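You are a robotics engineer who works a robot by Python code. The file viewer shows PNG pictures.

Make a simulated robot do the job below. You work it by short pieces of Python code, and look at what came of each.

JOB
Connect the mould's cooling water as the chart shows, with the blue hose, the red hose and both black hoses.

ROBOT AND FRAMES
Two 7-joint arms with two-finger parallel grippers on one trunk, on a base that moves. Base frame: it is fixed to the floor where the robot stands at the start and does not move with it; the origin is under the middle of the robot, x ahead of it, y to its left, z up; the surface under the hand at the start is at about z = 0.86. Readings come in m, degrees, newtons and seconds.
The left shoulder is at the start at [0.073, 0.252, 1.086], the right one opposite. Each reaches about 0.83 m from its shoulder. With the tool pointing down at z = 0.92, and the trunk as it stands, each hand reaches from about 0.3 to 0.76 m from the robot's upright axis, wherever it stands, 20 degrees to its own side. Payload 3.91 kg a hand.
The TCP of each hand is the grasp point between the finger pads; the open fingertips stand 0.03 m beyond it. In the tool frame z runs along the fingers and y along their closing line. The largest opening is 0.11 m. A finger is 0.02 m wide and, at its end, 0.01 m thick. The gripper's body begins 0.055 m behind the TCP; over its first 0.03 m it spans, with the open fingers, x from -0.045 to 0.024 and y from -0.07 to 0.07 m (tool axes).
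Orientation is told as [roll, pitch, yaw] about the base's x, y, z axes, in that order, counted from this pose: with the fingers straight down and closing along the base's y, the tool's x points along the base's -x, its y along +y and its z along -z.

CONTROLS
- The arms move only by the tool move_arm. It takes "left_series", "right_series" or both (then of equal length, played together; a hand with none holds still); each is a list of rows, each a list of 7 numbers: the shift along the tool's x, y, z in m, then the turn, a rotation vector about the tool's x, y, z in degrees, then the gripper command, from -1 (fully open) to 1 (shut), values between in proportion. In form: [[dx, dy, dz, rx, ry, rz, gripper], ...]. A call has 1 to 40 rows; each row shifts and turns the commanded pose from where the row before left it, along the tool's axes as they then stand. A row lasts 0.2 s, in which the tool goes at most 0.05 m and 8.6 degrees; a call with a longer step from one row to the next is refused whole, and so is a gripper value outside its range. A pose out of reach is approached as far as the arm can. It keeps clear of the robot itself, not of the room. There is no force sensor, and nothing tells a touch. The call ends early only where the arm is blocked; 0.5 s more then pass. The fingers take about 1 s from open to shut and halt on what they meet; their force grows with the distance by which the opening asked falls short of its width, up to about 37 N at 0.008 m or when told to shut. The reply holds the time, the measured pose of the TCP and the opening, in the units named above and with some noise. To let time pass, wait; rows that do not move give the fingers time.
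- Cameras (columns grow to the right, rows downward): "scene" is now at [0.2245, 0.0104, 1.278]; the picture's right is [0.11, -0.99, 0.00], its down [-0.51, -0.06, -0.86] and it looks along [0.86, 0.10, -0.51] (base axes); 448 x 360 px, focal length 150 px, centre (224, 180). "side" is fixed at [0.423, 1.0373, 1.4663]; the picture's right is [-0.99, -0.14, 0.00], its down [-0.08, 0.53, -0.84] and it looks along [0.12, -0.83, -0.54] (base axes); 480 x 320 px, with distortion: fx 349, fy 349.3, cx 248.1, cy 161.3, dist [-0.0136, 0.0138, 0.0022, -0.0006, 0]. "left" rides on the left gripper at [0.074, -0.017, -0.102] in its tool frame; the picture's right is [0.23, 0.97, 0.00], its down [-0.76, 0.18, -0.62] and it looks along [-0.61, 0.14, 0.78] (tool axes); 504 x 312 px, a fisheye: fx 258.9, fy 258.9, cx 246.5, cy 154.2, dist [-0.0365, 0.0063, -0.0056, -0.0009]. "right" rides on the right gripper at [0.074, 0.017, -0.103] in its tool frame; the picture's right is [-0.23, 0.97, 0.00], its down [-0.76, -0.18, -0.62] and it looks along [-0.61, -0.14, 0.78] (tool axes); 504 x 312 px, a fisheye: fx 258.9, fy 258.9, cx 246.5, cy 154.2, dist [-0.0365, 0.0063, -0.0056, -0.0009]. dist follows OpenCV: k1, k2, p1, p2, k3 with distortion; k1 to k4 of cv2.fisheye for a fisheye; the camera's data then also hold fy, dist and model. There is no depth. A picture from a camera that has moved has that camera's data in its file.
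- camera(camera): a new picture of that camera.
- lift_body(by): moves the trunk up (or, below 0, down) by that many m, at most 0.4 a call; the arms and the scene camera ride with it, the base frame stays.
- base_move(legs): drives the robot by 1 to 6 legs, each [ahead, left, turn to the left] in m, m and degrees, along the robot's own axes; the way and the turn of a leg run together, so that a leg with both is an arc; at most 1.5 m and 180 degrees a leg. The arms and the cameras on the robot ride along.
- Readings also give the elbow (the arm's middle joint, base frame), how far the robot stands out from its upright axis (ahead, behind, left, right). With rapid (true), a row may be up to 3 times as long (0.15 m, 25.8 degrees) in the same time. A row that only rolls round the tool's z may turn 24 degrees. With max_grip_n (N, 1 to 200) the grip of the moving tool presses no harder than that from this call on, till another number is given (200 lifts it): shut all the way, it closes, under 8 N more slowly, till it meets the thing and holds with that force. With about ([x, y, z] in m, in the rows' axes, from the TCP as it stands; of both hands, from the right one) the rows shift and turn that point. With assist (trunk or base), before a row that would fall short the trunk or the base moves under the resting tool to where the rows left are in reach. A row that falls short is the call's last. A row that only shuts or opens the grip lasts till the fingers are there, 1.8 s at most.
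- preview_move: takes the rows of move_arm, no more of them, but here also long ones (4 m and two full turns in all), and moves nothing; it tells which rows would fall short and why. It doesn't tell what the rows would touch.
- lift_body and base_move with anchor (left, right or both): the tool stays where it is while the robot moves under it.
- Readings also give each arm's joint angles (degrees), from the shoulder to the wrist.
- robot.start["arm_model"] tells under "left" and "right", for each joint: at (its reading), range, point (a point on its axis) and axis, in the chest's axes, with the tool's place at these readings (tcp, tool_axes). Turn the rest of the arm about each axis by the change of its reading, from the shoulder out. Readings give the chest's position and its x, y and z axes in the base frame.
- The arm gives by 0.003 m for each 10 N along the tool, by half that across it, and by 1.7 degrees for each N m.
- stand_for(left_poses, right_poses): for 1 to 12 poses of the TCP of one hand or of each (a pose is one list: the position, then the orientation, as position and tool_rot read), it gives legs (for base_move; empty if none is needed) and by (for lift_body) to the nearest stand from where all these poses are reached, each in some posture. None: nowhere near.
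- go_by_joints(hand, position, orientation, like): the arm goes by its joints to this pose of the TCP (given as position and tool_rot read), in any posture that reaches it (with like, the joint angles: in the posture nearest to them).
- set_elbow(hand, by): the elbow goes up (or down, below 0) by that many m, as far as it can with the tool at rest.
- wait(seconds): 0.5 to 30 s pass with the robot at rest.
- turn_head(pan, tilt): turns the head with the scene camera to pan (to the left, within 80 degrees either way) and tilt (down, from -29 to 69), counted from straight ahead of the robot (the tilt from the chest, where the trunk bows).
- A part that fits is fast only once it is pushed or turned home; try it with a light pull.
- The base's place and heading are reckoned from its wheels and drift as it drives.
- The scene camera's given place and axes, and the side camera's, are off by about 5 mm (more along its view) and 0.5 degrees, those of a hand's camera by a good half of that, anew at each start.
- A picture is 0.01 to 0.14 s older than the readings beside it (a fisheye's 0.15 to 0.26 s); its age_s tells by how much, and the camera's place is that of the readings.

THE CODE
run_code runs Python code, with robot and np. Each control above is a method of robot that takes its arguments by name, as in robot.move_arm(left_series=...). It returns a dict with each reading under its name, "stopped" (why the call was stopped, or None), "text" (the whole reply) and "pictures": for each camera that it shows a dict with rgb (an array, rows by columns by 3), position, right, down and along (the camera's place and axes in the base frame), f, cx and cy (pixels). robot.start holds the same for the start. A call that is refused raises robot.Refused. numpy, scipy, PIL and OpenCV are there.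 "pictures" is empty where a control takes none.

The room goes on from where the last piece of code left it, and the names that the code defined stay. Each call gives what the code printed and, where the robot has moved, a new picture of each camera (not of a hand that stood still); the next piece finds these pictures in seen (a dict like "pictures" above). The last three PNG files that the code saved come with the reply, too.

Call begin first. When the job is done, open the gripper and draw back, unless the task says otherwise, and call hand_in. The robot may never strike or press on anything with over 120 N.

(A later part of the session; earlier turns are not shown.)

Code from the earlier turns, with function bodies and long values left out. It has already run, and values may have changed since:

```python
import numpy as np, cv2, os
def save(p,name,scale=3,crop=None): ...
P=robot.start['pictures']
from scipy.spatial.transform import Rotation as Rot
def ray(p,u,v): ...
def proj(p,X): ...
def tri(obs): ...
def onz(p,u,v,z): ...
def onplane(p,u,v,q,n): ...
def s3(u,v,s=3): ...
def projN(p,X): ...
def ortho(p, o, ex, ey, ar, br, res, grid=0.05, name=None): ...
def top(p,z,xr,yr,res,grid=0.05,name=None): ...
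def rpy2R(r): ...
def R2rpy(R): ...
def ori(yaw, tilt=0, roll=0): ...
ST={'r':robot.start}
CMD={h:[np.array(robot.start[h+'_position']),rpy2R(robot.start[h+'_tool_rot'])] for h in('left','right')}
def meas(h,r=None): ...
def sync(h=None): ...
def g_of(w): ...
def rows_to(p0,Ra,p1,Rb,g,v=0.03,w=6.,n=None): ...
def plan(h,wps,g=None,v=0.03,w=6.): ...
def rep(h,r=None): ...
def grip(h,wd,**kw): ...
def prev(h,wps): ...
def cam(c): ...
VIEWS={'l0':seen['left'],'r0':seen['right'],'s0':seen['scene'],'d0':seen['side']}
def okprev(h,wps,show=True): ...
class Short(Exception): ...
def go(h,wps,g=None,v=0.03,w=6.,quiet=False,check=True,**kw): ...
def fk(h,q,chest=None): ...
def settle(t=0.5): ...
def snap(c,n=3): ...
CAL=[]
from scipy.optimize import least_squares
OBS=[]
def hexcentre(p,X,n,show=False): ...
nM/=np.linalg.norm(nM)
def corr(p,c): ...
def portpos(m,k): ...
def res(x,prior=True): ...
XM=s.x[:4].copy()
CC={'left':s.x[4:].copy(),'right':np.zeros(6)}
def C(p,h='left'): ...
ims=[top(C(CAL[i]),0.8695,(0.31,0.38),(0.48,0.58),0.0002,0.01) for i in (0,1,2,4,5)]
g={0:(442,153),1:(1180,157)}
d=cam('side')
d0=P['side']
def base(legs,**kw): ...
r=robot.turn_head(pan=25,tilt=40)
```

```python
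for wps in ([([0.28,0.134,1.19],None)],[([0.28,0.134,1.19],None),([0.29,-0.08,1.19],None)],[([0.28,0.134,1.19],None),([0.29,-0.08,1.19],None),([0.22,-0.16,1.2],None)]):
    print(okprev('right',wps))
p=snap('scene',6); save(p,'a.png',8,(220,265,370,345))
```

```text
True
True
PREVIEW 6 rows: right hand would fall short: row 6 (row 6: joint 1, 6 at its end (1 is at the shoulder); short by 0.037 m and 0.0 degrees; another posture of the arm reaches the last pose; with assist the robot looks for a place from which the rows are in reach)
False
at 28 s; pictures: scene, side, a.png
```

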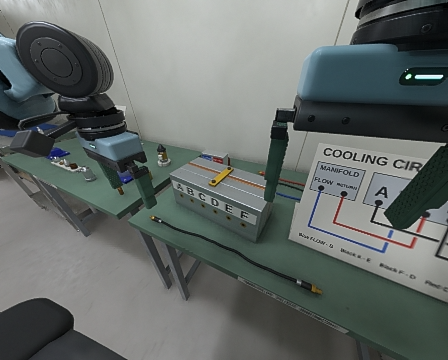

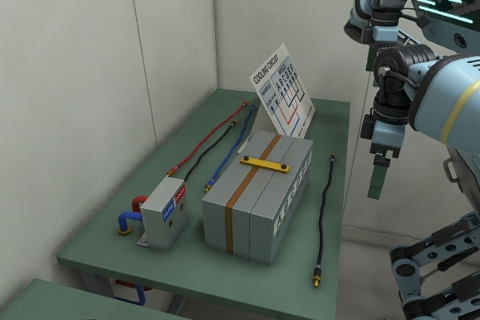

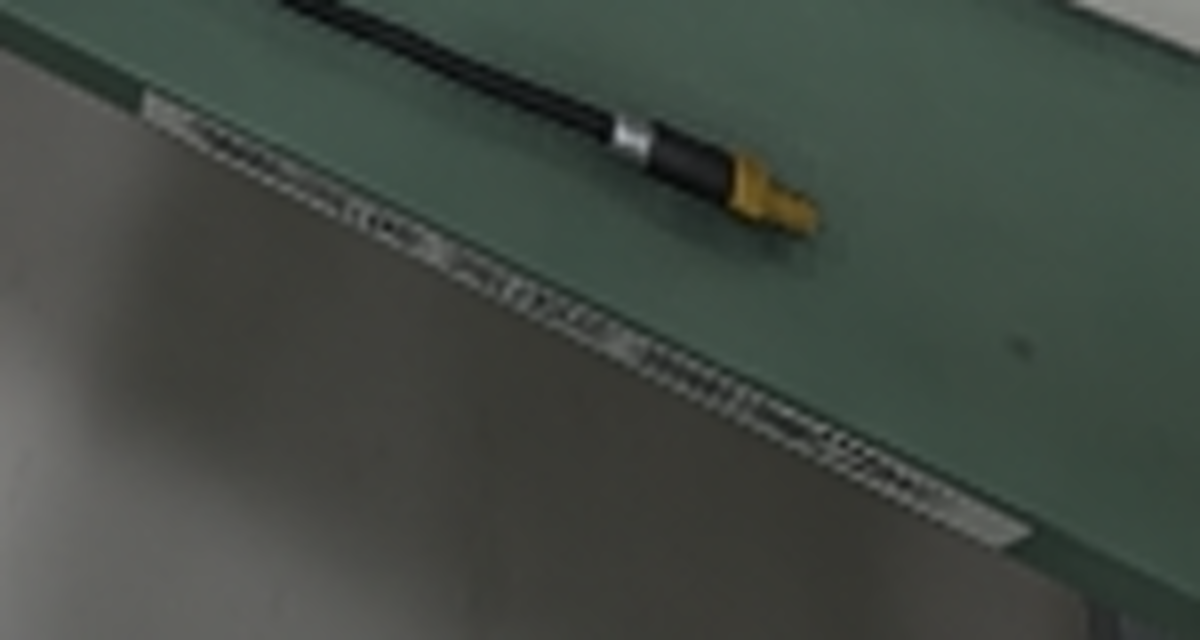

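```python
go('right',[([0.28,0.134,1.19],None),([0.27,-0.04,1.19],None)])
try:
    r=robot.go_by_joints(hand='right',position=[0.215,-0.07,1.2],orientation=[0,0,0],like=[17.7,135.1,51.5,110.5,142.4,-97.5,50.7]); ST['r']=r; print(r['text']); sync()
except robot.Refused as e: print('refused',e)
r=robot.turn_head(pan=25,tilt=40); print(r['head pan, tilt'])
```

```text
right t 30.5 p [ 0.268  -0.0394  1.1902] rpy [0.1, 0.0, 0.1] open 0.1101 err mm [-2.   0.6  0.2] deg [0.1 0.  0. ] J [154.2, 43.7, -79.2, 102.5, -56.2, 115.4, -111.0] elb [0.1493, -0.2827, 1.2321]  
refused it found no way there; nothing moved
[24.9, 39.9]
at 32 s; pictures: scene, right, side
```

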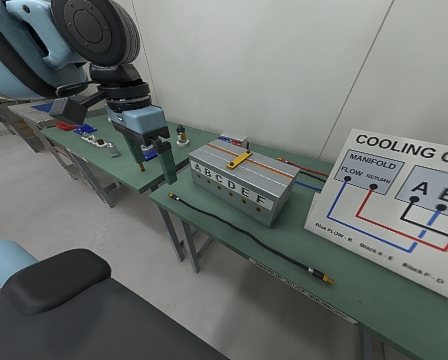

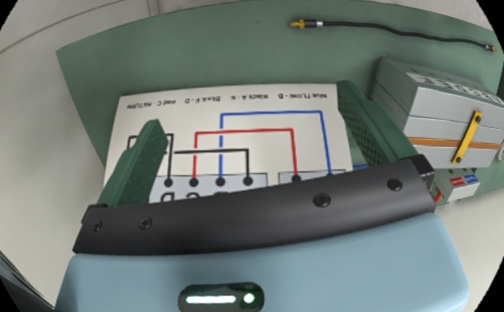

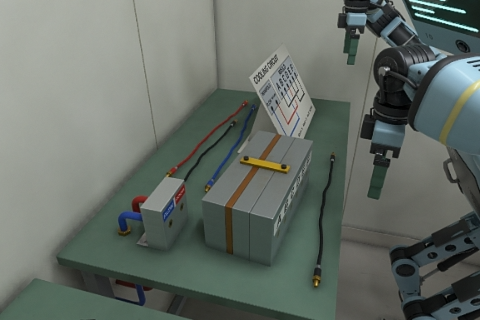

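```python
for q in ([0.20,0.08,0.94],[0.20,0.08,1.0],[0.22,0.08,0.94]):
    wps=[([0.25,0.03,1.08],ori(-7,0)),(q,ori(-7,0))]
    if okprev('right',wps):
        go('right',wps); p=snap('right',4); VIEWS['rlabel']=p
        n=np.array([0.992,-0.127,0]); ortho(p,[0.25,0.11,0.848],[-0.127,-0.992,0],[0,0,-1.],(-0.17,0.17),(-0.03,0.03),0.00025,0,'a.png'); break
```

```text
right t 34.2 p [0.1985 0.0813 0.9398] rpy [-0.2, 0.0, -6.9] open 0.1101 err mm [-1.5  1.3 -0.2] deg [-0.2  0.   0.1] J [135.7, 31.9, -95.1, 133.2, -78.8, 83.7, -73.1] elb [0.2226, -0.2273, 1.1606]
at 35 s; pictures: scene, right, side, a.png
```

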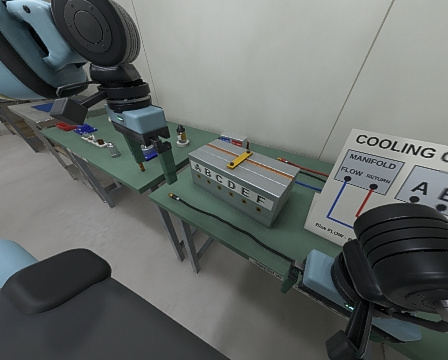

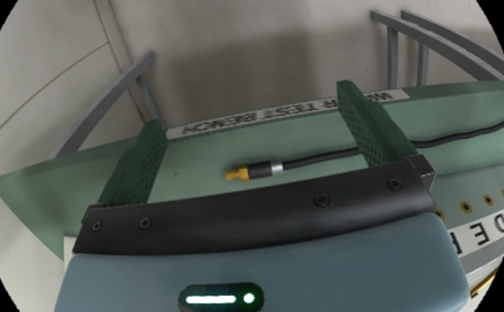

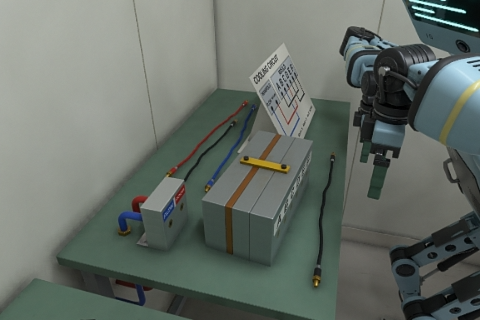

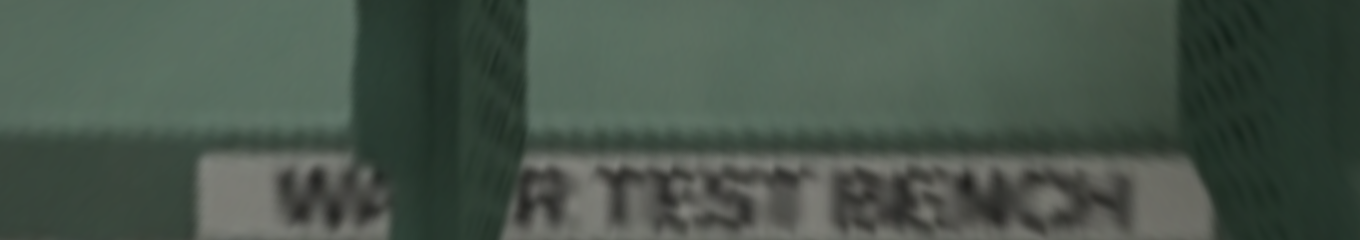

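```python
go('right',[([0.25,0.03,1.08],None),([0.26,-0.04,1.19],ori(0,0))])
go('left',[([0.30,0.62,1.12],ori(-14,0,0))],g=1.)
go('left',[([0.30,0.62,1.17],ori(-14,0,20))],g=1.)
d=snap('side',6); p,R=meas('left')
ortho(d,p,R[:,0],R[:,2],(-0.09,0.13),(-0.2,0.05),0.00025,0.01,'a.png')
save(snap('left'),'b.png',3)
```

```text
right t 37.4 p [ 0.2599 -0.0397  1.1896] rpy [0.2, -0.1, -0.3] open 0.1101 err mm [-0.1  0.3 -0.4] deg [ 0.2 -0.1 -0.3] J [153.4, 44.6, -78.1, 104.8, -55.5, 115.2, -109.0] elb [0.1477, -0.2865, 1.2345]  
left t 39.1 p [0.299  0.62   1.1189] rpy [-0.3, 0.1, -13.9] open 0.0001 err mm [-1.   0.  -1.1] deg [-0.3  0.2  0.1] J [-3.4, 112.1, 58.3, 97.2, 112.1, -108.5, 13.4] elb [0.0351, 0.7297, 1.2022]  
left t 40.4 p [0.2985 0.6213 1.1692] rpy [20.1, -0.1, -13.9] open 0.0001 err mm [-1.5  1.3 -0.8] deg [ 0.1 -0.1  0.1] J [13.0, 123.8, 41.6, 100.9, 105.9, -106.5, 13.3] elb [0.019, 0.694, 1.2726]
at 41 s; pictures: scene, right, left, side, a.png, b.png
```

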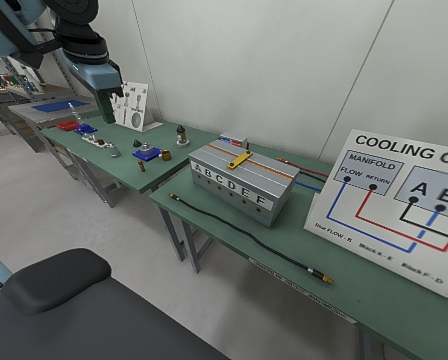

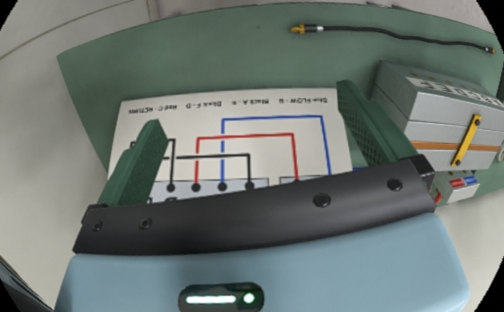

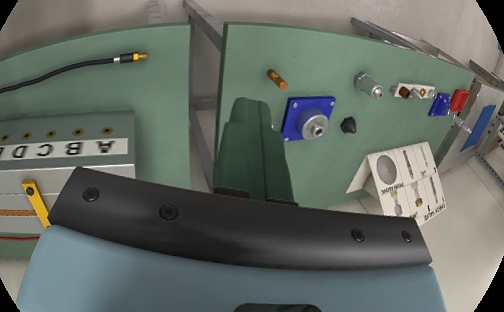

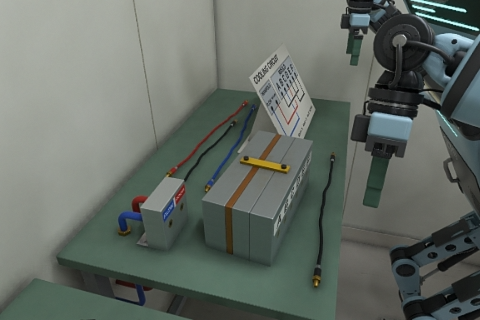

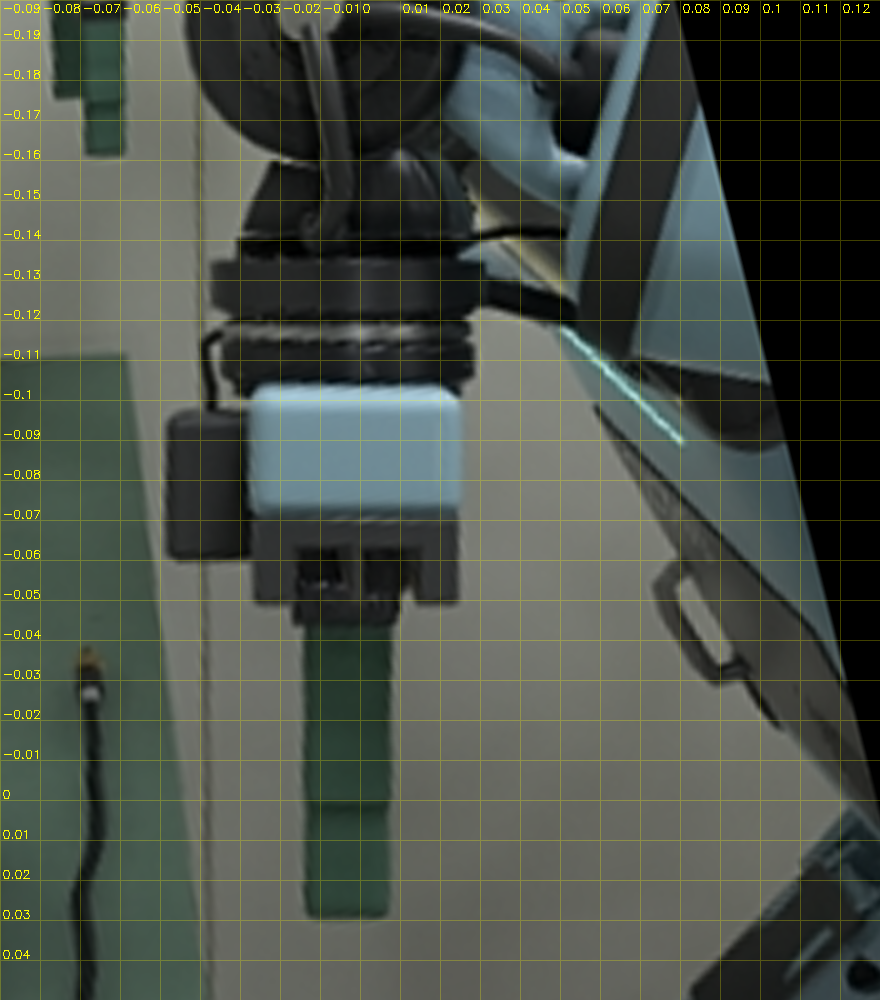

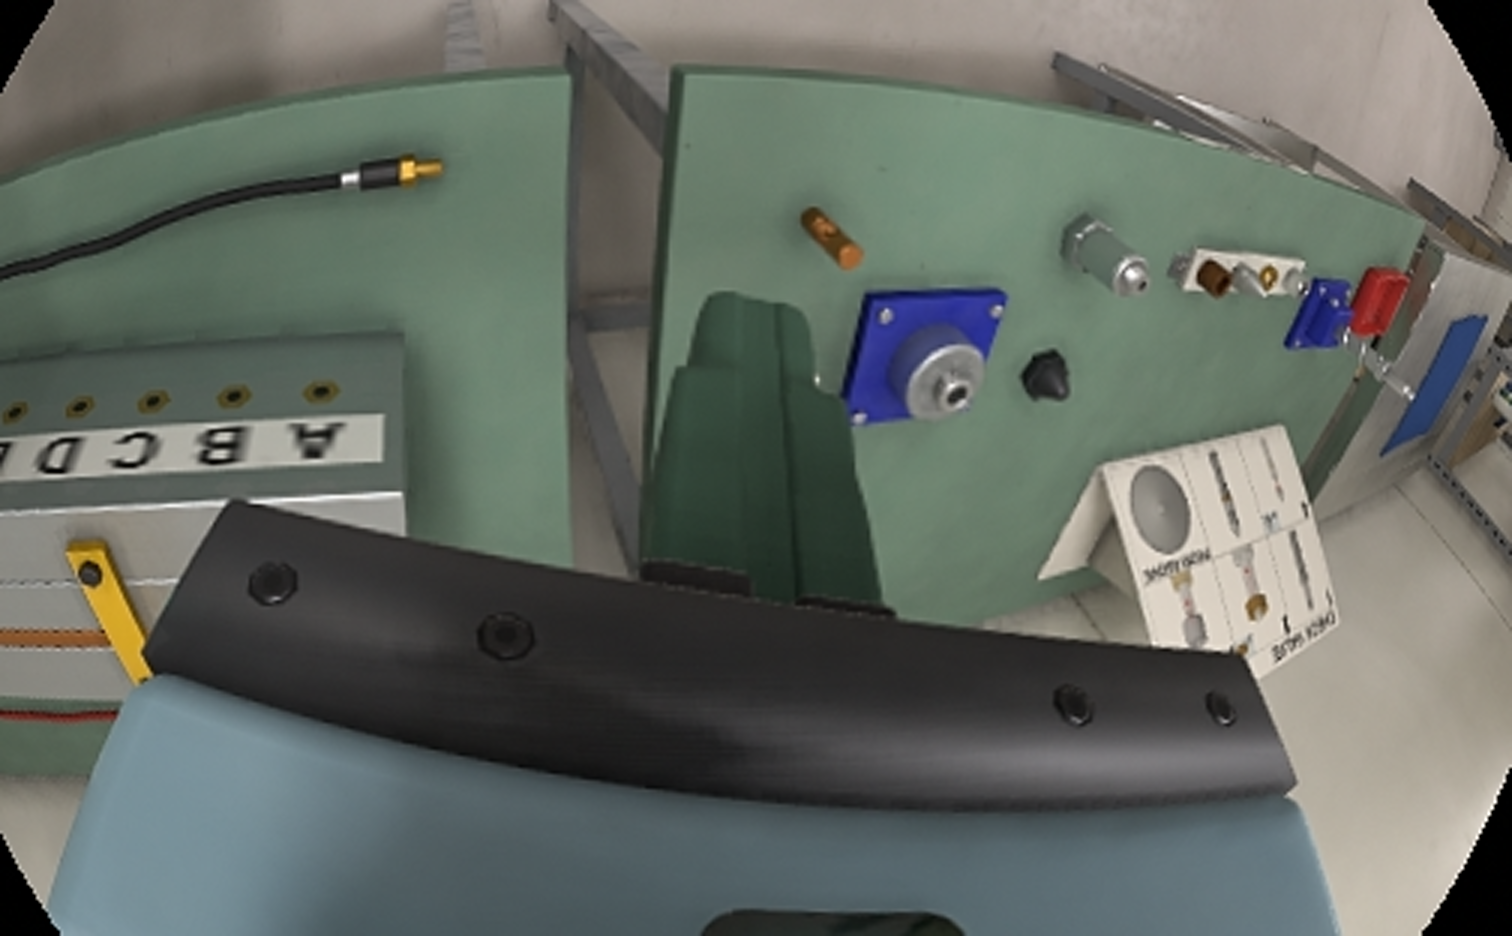

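```python
VIEWS['closed']=snap('left')
ZG=0.025; TILT=12
def pose_for(c,yaw,tilt,zg=None,roll=0):
    R=ori(yaw,tilt,roll); return np.array(c,float)-R@np.array([0,0,ZG if zg is None else zg]),R
c=np.array([0.344,0.536,0.872])
p1,R1=pose_for(c+[0,0,0.05],83.5,TILT)
wps=[([0.33,0.53,1.08],ori(35,5)),(p1+[0,0,0.05],R1),(p1,R1)]
print(okprev('left',wps+[pose_for(c,83.5,TILT)]))
go('left',wps,g=g_of(0.05))
p=snap('left'); VIEWS['g1']=p
top(C(p),0.872,(0.30,0.39),(0.47,0.59),0.00012,0.01,'a.png');
```

```text
True
left t 46.4 p [0.3437 0.5302 0.9471] rpy [0.3, -12.1, 83.4] open 0.0501 err mm [ 0.3 -0.6  0.6] deg [ 0.1  0.3 -0. ] J [-8.6, 135.0, 29.8, 111.0, 107.2, -70.3, 128.5] elb [0.1079, 0.6541, 1.2622]
at 47 s; pictures: scene, left, side, a.png
```

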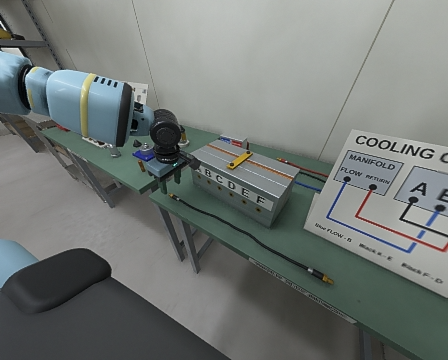

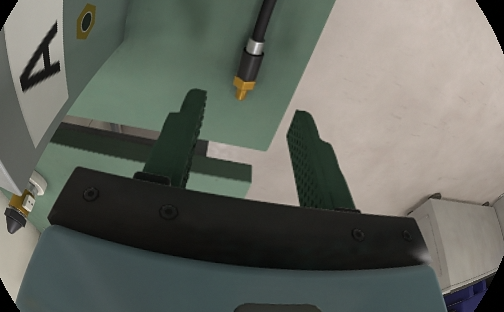

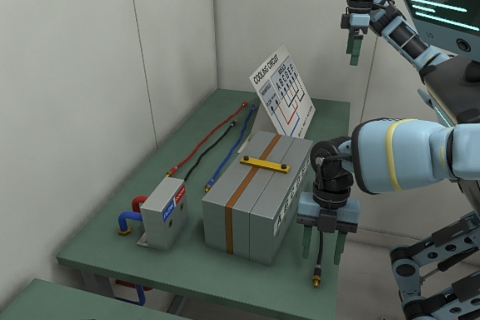

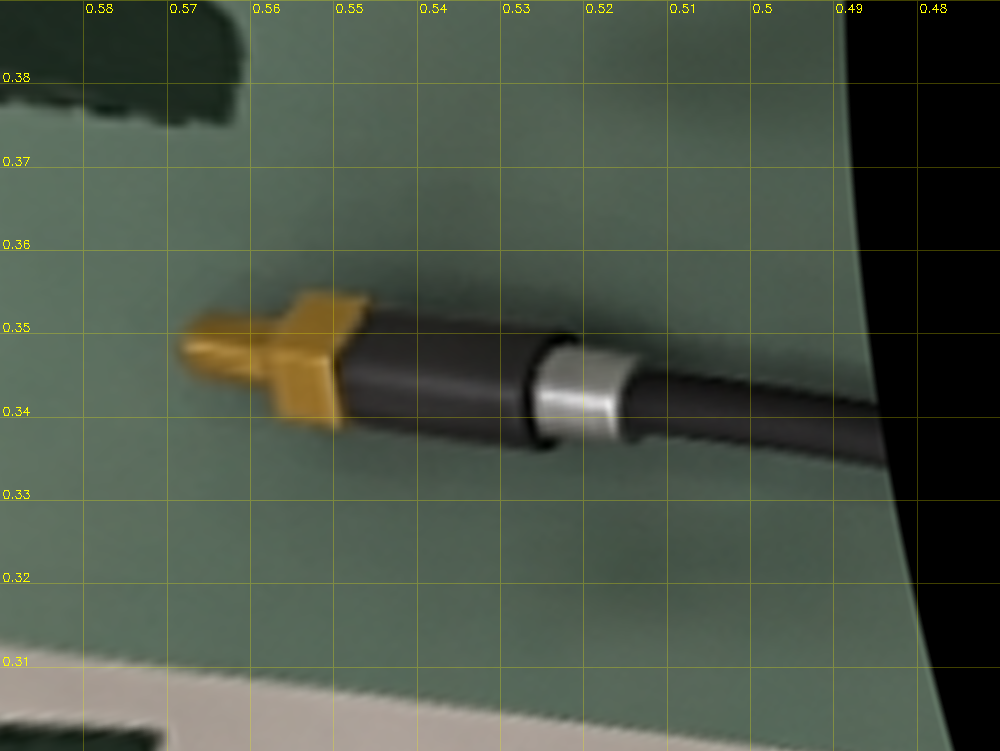

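```python
def shift(a,b,box):
    g=lambda p:cv2.cvtColor(np.ascontiguousarray(p['rgb']),cv2.COLOR_RGB2GRAY).astype(np.float32)
    A,B=g(a),g(b); x0,y0,x1,y1=box
    T=A[y0:y1,x0:x1]; r=cv2.matchTemplate(B,T,cv2.TM_CCOEFF_NORMED); _,mx,_,(x,y)=cv2.minMaxLoc(r)
    def par(a,b,c): return 0.5*(a-c)/(a-2*b+c)
    return np.array([x+par(*r[y,x-1:x+2])-x0,y+par(*r[y-1:y+2,x])-y0]),mx
c=np.array([0.3448,0.536,0.880])
go('left',[pose_for(c,83.5,TILT)],g=g_of(0.04),v=0.015)
p0=snap('left'); save(p0,'a.png',3)
print(proj(C(p0),[0.3428,0.520,0.872]))
VIEWS['g2']=p0
top(C(p0),0.872,(0.30,0.39),(0.47,0.59),0.00012,0.01,'b.png');
```

```text
left t 47.9 p [0.3437 0.5315 0.906 ] rpy [0.2, -12.0, 83.4] open 0.0407 err mm [-0.5  0.7  1.5] deg [ 0.   0.2 -0.1] J [-13.6, 135.7, 28.3, 111.4, 103.3, -65.2, 131.3] elb [0.1259, 0.6499, 1.2491]  
[255.79    80.8667]
at 48 s; pictures: scene, left, side, a.png, b.png
```

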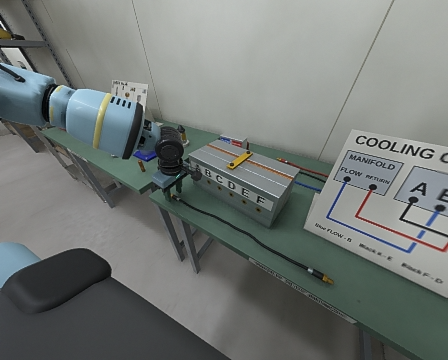

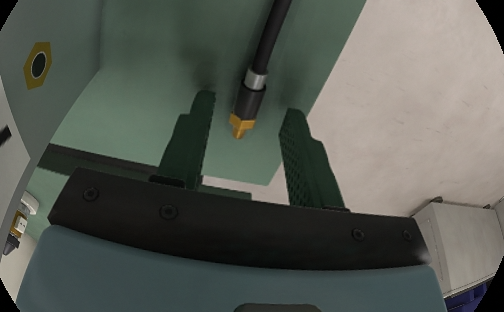

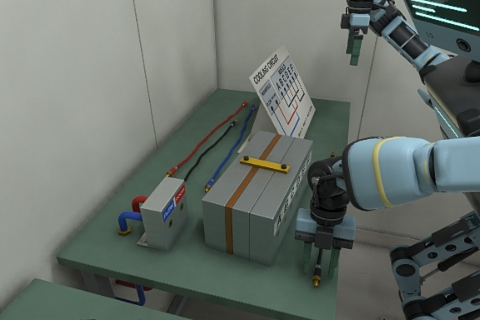

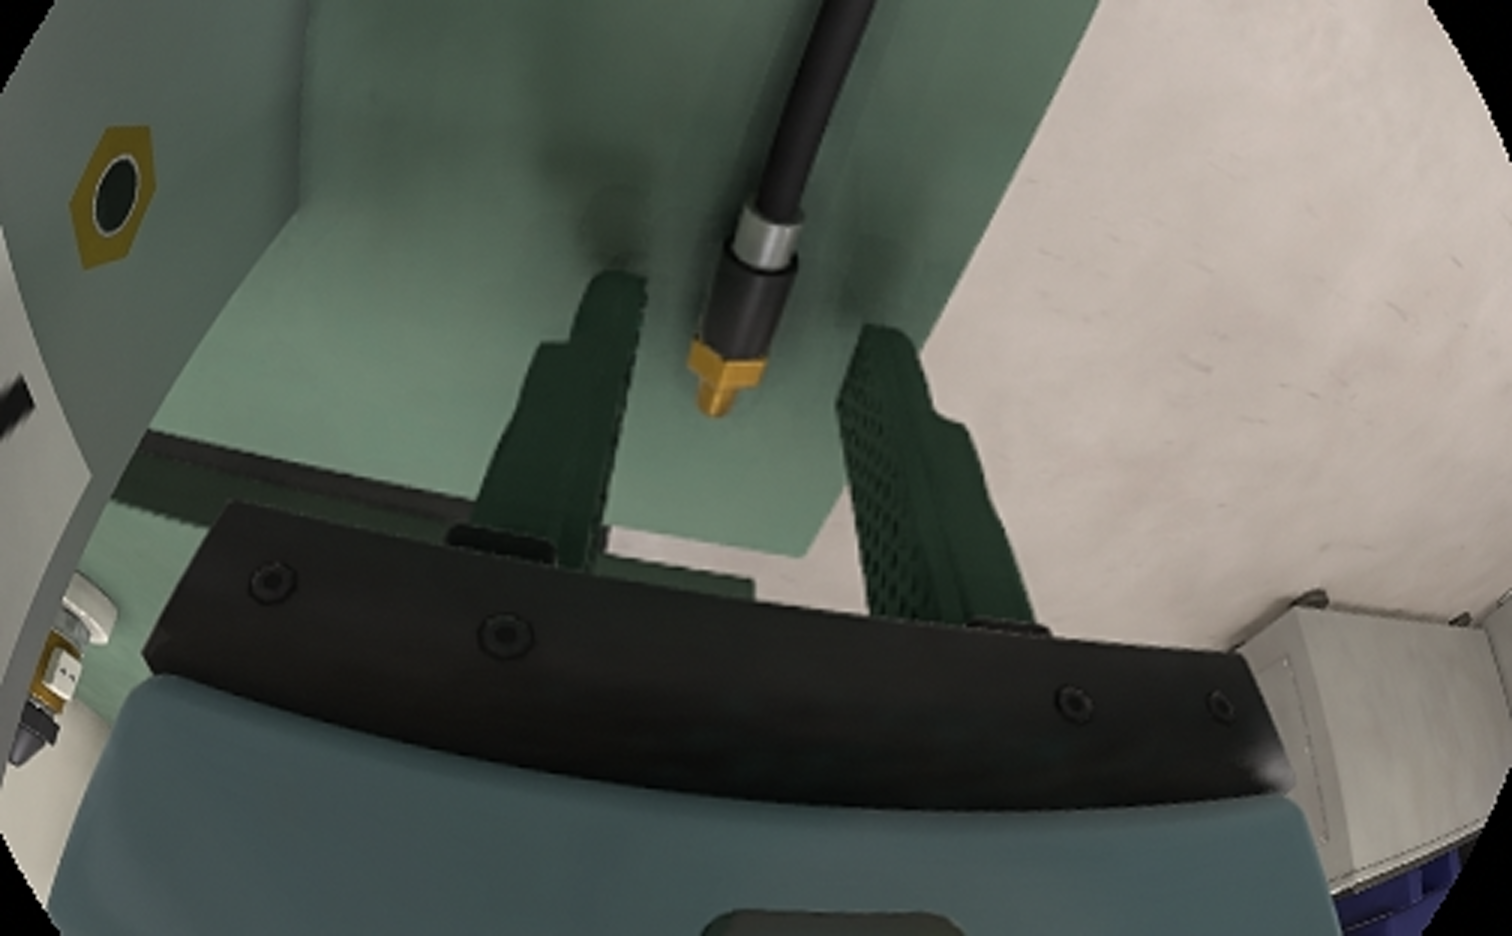

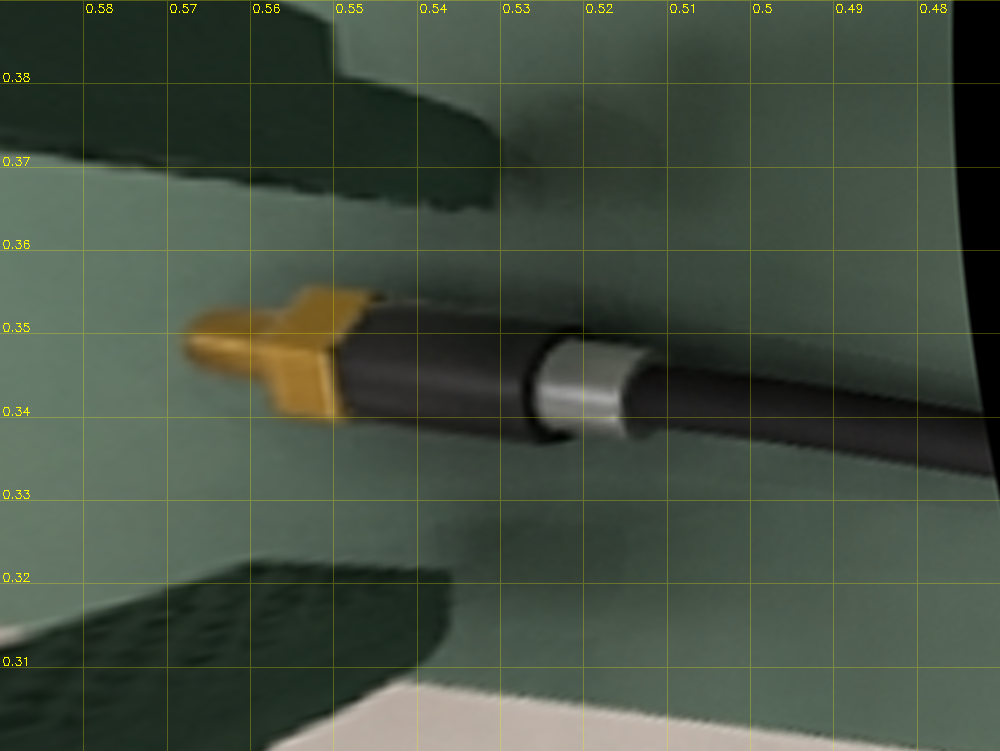

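```python
last=p0; lz=0.880
for z in [0.877,0.8755,0.874,0.8725,0.871,0.8695,0.868,0.8665,0.865]:
    c=np.array([0.3448,0.536,z]); go('left',[pose_for(c,83.5,TILT)],quiet=True,check=False)
    p=snap('left',2); uv=proj(C(last),[0.3428,0.520,0.872]).round().astype(int)
    sh,mx=shift(last,p,(uv[0]-15,uv[1]-15,uv[0]+15,uv[1]+25))
    e=meas('left')[0]-CMD['left'][0]
    print(z,'shift px/mm',np.round(sh/((lz-z)*1000),2),round(mx,3),'err',np.round(e*1000,1),ST['r']['left_tool_rot'])
    last=p; lz=z
    if e[2]>0.0032: break
```

```text
0.877 shift px/mm [-0.06  1.02] 0.983 err [0.1 0.8 1.5] [0.2, -12.0, 83.4]
0.8755 shift px/mm [0.04 1.02] 0.976 err [ 0.4 -1.4  1.1] [0.2, -12.0, 83.4]
0.874 shift px/mm [-0.09  1.46] 0.987 err [-0.7 -0.3  0.4] [0.2, -12.0, 83.4]
0.8725 shift px/mm [0.03 1.13] 0.983 err [-1.2  0.9  0.8] [0.2, -12.0, 83.4]
0.871 shift px/mm [-0.08  1.21] 0.982 err [-0.8  0.6  0.1] [0.2, -12.0, 83.4]
0.8695 shift px/mm [-0.01  1.21] 0.98 err [-0.9  0.6  1.6] [0.2, -12.0, 83.4]
0.868 shift px/mm [-0.1   1.22] 0.986 err [-0.2  0.9  0.7] [0.2, -12.0, 83.4]
0.8665 shift px/mm [-0.09  1.22] 0.976 err [-1.3  0.2  0.7] [0.2, -12.0, 83.4]
0.865 shift px/mm [0.24 0.34] 0.967 err [-1.1 -0.1  2. ] [0.0, -11.9, 83.5]
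at 58 s; pictures: scene, left, side
```

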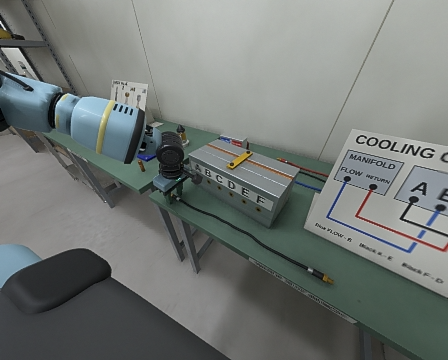

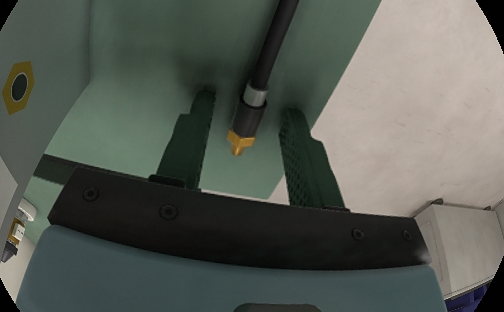

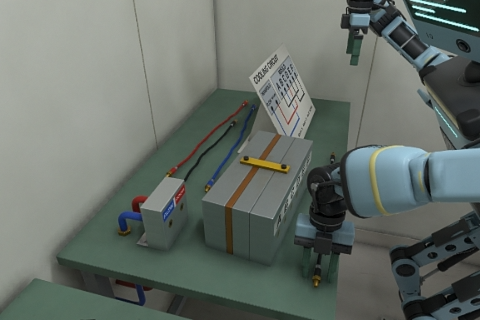

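```python
c=np.array([0.3448,0.536,0.8670]); go('left',[pose_for(c,83.5,TILT)],check=False)
VIEWS['g3']=snap('left')
ALL=CAL+[VIEWS['g1'],VIEWS['g2'],VIEWS['g3'],VIEWS['closed']]
def tile(p,uv,half=12,sc=10,label=''):
    u0,v0=int(round(uv[0])),int(round(uv[1]))
    a=cv2.copyMakeBorder(np.ascontiguousarray(p['rgb']),60,60,60,60,cv2.BORDER_CONSTANT)
    if not(-40<u0<540 and -40<v0<350): return np.zeros((2*half*sc,2*half*sc,3),np.uint8)
    t=cv2.resize(a[v0+60-half:v0+60+half,u0+60-half:u0+60+half],None,fx=sc,fy=sc,interpolation=cv2.INTER_CUBIC)
    cv2.putText(t,label,(2,12),0,0.45,(255,255,0),1); return t
print(onz(C(VIEWS['g2']),*s3(805,556),0.860),onz(C(CAL[2]),720/1.5,(543-468)/1.5,0.860))
tc=onz(C(VIEWS['g2']),*s3(805,556),0.860)
def ogrid(views,X,half=0.02,res=0.000135,ncol=5):
    ims=[top(p,X[2],(X[0]-half,X[0]+half),(X[1]-half,X[1]+half),res,0.01) for p in views]
    h=min(i.shape[0] for i in ims); w=min(i.shape[1] for i in ims); ims=[i[:h,:w] for i in ims]
    while len(ims)%ncol: ims.append(ims[0]*0)
    return np.vstack([np.hstack(ims[i:i+ncol]) for i in range(0,len(ims),ncol)])
save(ogrid([C(p) for p in ALL],[0.32,0.63,0.86]),'a.png',1)
save(ogrid([C(p) for p in ALL],[0.445,0.525,0.86]),'b.png',1)
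save(ogrid([C(p) for p in ALL],[0.346,0.55,0.8675]),'c.png',1)
```

```text
left t 58.4 p [0.3426 0.5314 0.8916] rpy [0.1, -11.9, 83.5] open 0.0404 err mm [-1.6  0.6  0.1] deg [-0.1  0.1  0. ] J [-16.2, 134.1, 30.1, 111.6, 100.5, -65.5, 132.6] elb [0.1329, 0.6584, 1.2348]  
[0.3154 0.639  0.86  ] [0.3142 0.639  0.86  ]
at 59 s; pictures: scene, side, a.png, b.png, c.png
```

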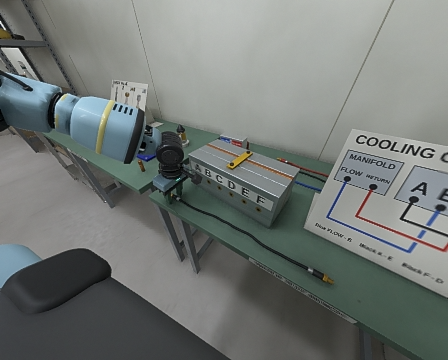

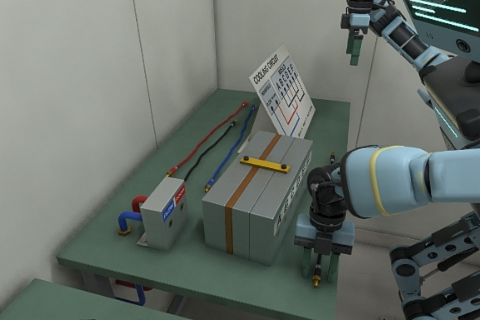

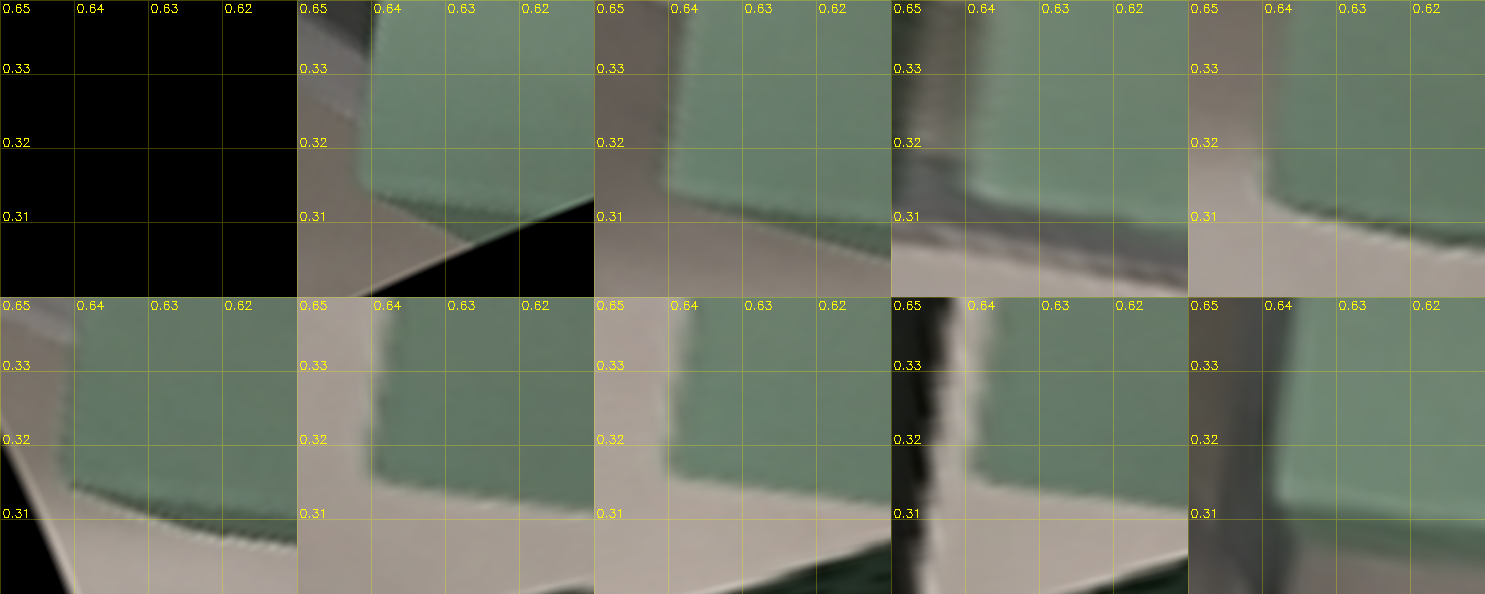

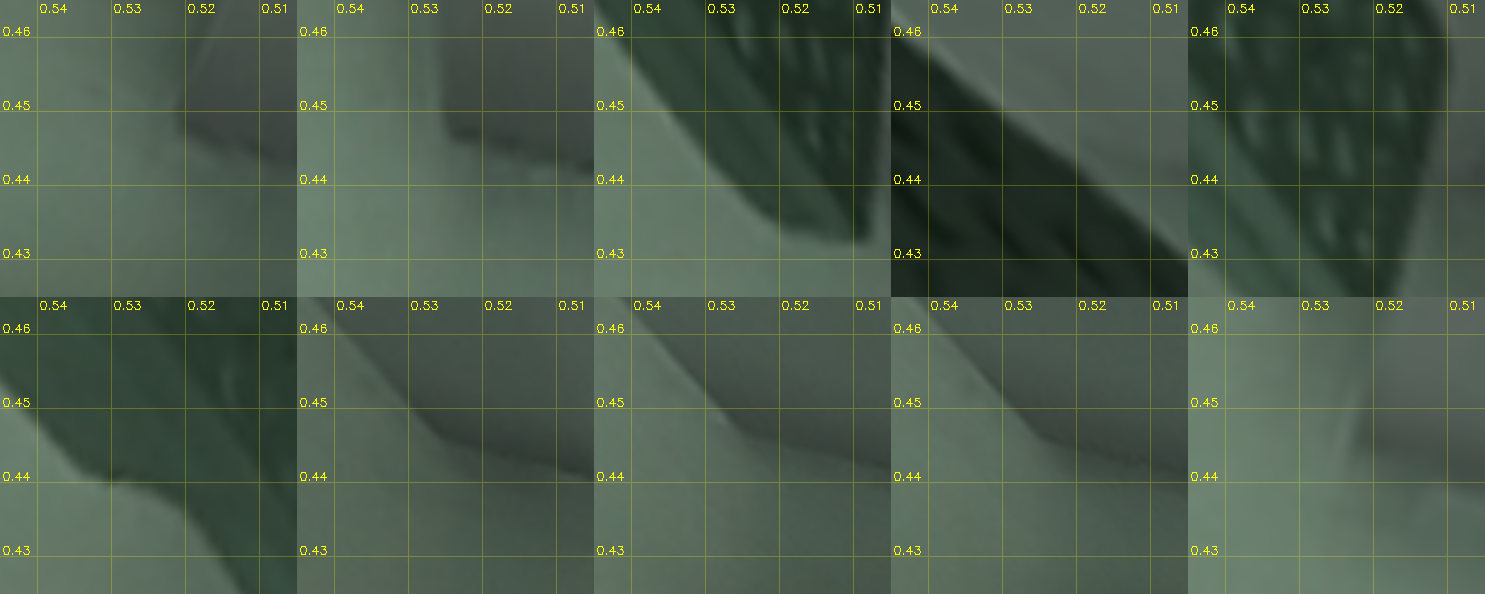

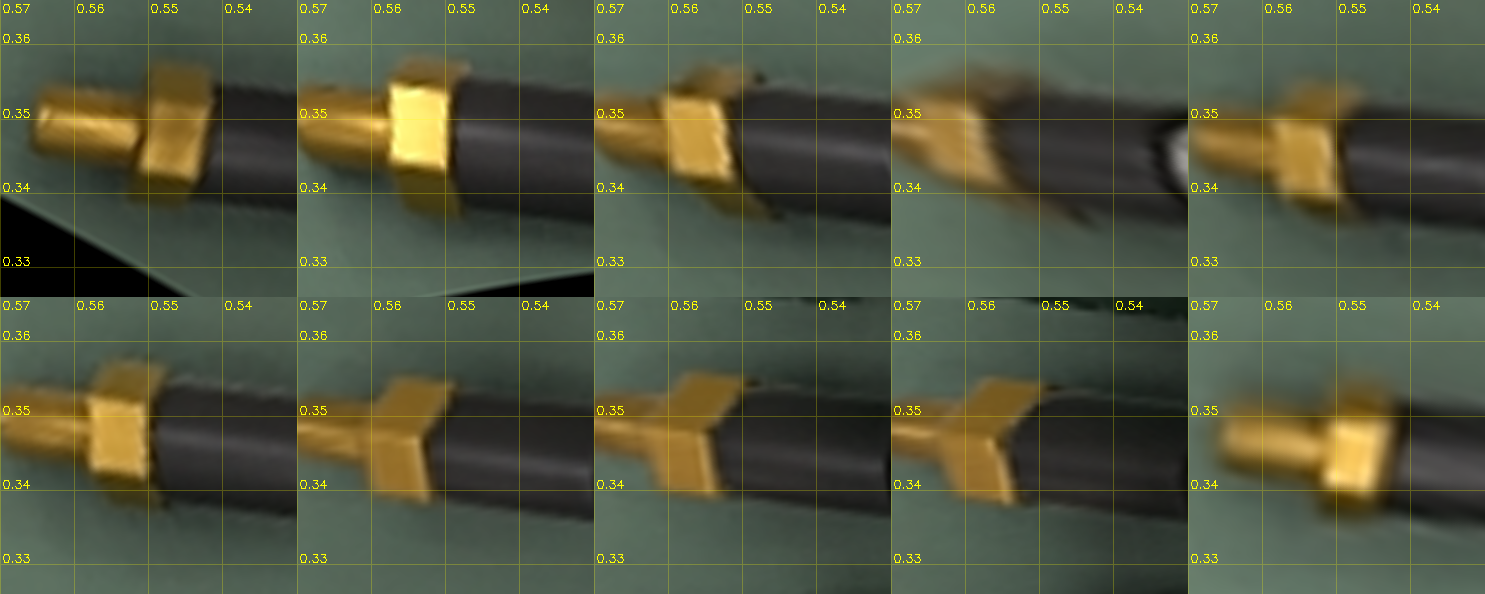

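```python
def tilept(i,X,px,half=0.02,res=0.000135):
    return proj(C(ALL[i]),[X[0]+half-px[1]*res,X[1]+half-px[0]*res,X[2]])
OB2=[]
for nm,X,d in [('tc',[0.32,0.63,0.86],{1:(62,187),2:(71,190),3:(77,192),4:(76,200),5:(58,186),6:(70,181),7:(70,178),8:(75,181),9:(86,201)}),
 ('mc',[0.445,0.525,0.86],{0:(176,131),1:(151,134),6:(150,143),7:(152,134),8:(150,140),9:(164,150)}),
 ('hx',[0.346,0.55,0.8675],{0:(209,101),1:(152,84),2:(128,99),4:(146,121),5:(145,104),6:(125,137),7:(114,131),8:(107,140)})]:
    for i,px in d.items(): OB2.append((i,nm,*tilept(i,X,px)))
PO=[tuple(o) for o in OBS]
for i in (6,7,8,9):
    for k in ('A' if i<9 else 'ABC'):
        try:
            uv,ar,im=hexcentre(C(ALL[i]),portpos(XM,k),nM); print(i,k,uv,ar)
            if 280<ar<360: PO.append((i,k,*uv))
        except Exception as e: print(e)
def viewadj(p,d):
    q=dict(p); Rw=Rot.from_rotvec(d[3:]).as_matrix(); q['position']=p['position']+d[:3]
    for k in('right','down','along'): q[k]=Rw@p[k]
    return q
def res2(x,pr=True):
    m=x[:4];cc=x[4:10];pt={'tc':[x[10],x[11],0.86],'mc':[x[12],x[13],0.86],'hx':x[14:17]}
    dv=x[17:].reshape(-1,6); V=[viewadj(corr(p,cc),d) for p,d in zip(ALL,dv)]
    r=[]
    for i,k,u,v in PO: r+=list((proj(V[i],portpos(m,k))-[u,v])/0.2)
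    for i,k,u,v in OB2: r+=list((proj(V[i],pt[k])-[u,v])/0.6)
    if pr: r+=list(cc[:3]/0.003)+list(cc[3:]/np.radians(0.3))+list((dv[:,:3]/0.0007).ravel())+list((dv[:,3:]/np.radians(0.1)).ravel())+[(x[16]-0.876)/0.001]
    return np.array(r)
x0=np.r_[XM,CC['left'],0.314,0.64,0.446,0.524,0.348,0.549,0.876,np.zeros(6*len(ALL))]
s=least_squares(res2,x0,x_scale=0.001); x=s.x
print('A',x[:3],np.degrees(x[3]),'cc',x[4:7]*1000,np.degrees(x[7:10]),x[10:17]); print(np.sqrt((res2(x,False)**2).mean()))
print(np.round(x[17:].reshape(-1,6)*[1000,1000,1000,57.3,57.3,57.3],2))
print(np.sqrt(np.diag(np.linalg.inv(s.jac.T@s.jac)))[:17]*1000)
CC['left']=x[4:10].copy(); XM=x[:4].copy()
grip('left',0); VIEWS['h1']=snap('left'); save(VIEWS['h1'],'a.png',8,(190,50,310,190))
```

```text
6 A [85.7716 21.318 ] 303.5625
7 A [37.9662 64.7051] 298.37500000000006
8 A [17.0007 85.4434] 304.34375000000006
9 A [106.5997 130.1498] 310.75000000000006
9 B [ 77.5586 131.8477] 311.125
9 C [ 50.5907 133.51  ] 318.06250000000006
A [0.4325 0.4815 0.9203] -14.336575097407577 cc [0.0281 0.3016 1.6882] [-0.1904 -0.1509  0.0541] [0.3147 0.6396 0.4449 0.5239 0.3472 0.5459 0.8763]
0.386807432526841
[[-0.92  1.02 -0.12  0.04  0.07  0.02]
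 [-0.23 -1.   -0.12 -0.07  0.02 -0.03]
 [-0.07  0.04  0.12 -0.   -0.   -0.04]
 [ 0.63  0.64 -0.27  0.02 -0.01  0.01]
 [ 0.47 -0.12  0.47  0.01 -0.06 -0.04]
 [ 0.21 -0.61 -0.99 -0.03  0.04 -0.01]
 [ 0.08 -0.66  0.26  0.   -0.    0.  ]
 [-0.62  0.14  0.1   0.03  0.03  0.02]
 [ 0.18  0.35  0.44  0.01  0.01  0.02]
 [ 0.26  0.19  0.    0.04 -0.04 -0.02]]
[0.3715 0.481  0.4465 2.7374 0.4719 0.5686 0.4332 1.5299 2.0602 1.7924 0.5376 0.6777 0.5552 0.5484 0.4176 0.4489 0.4825]
left t 59.9 p [0.3431 0.5314 0.8917] rpy [0.1, -11.9, 83.5] open 0.0142 err mm [-1.1  0.6  0.2] deg [-0.1  0.1  0. ] J [-16.3, 134.1, 30.1, 111.5, 100.6, -65.6, 132.6] elb [0.1304, 0.6593, 1.2329]
at 60 s; pictures: scene, left, side, a.png
```

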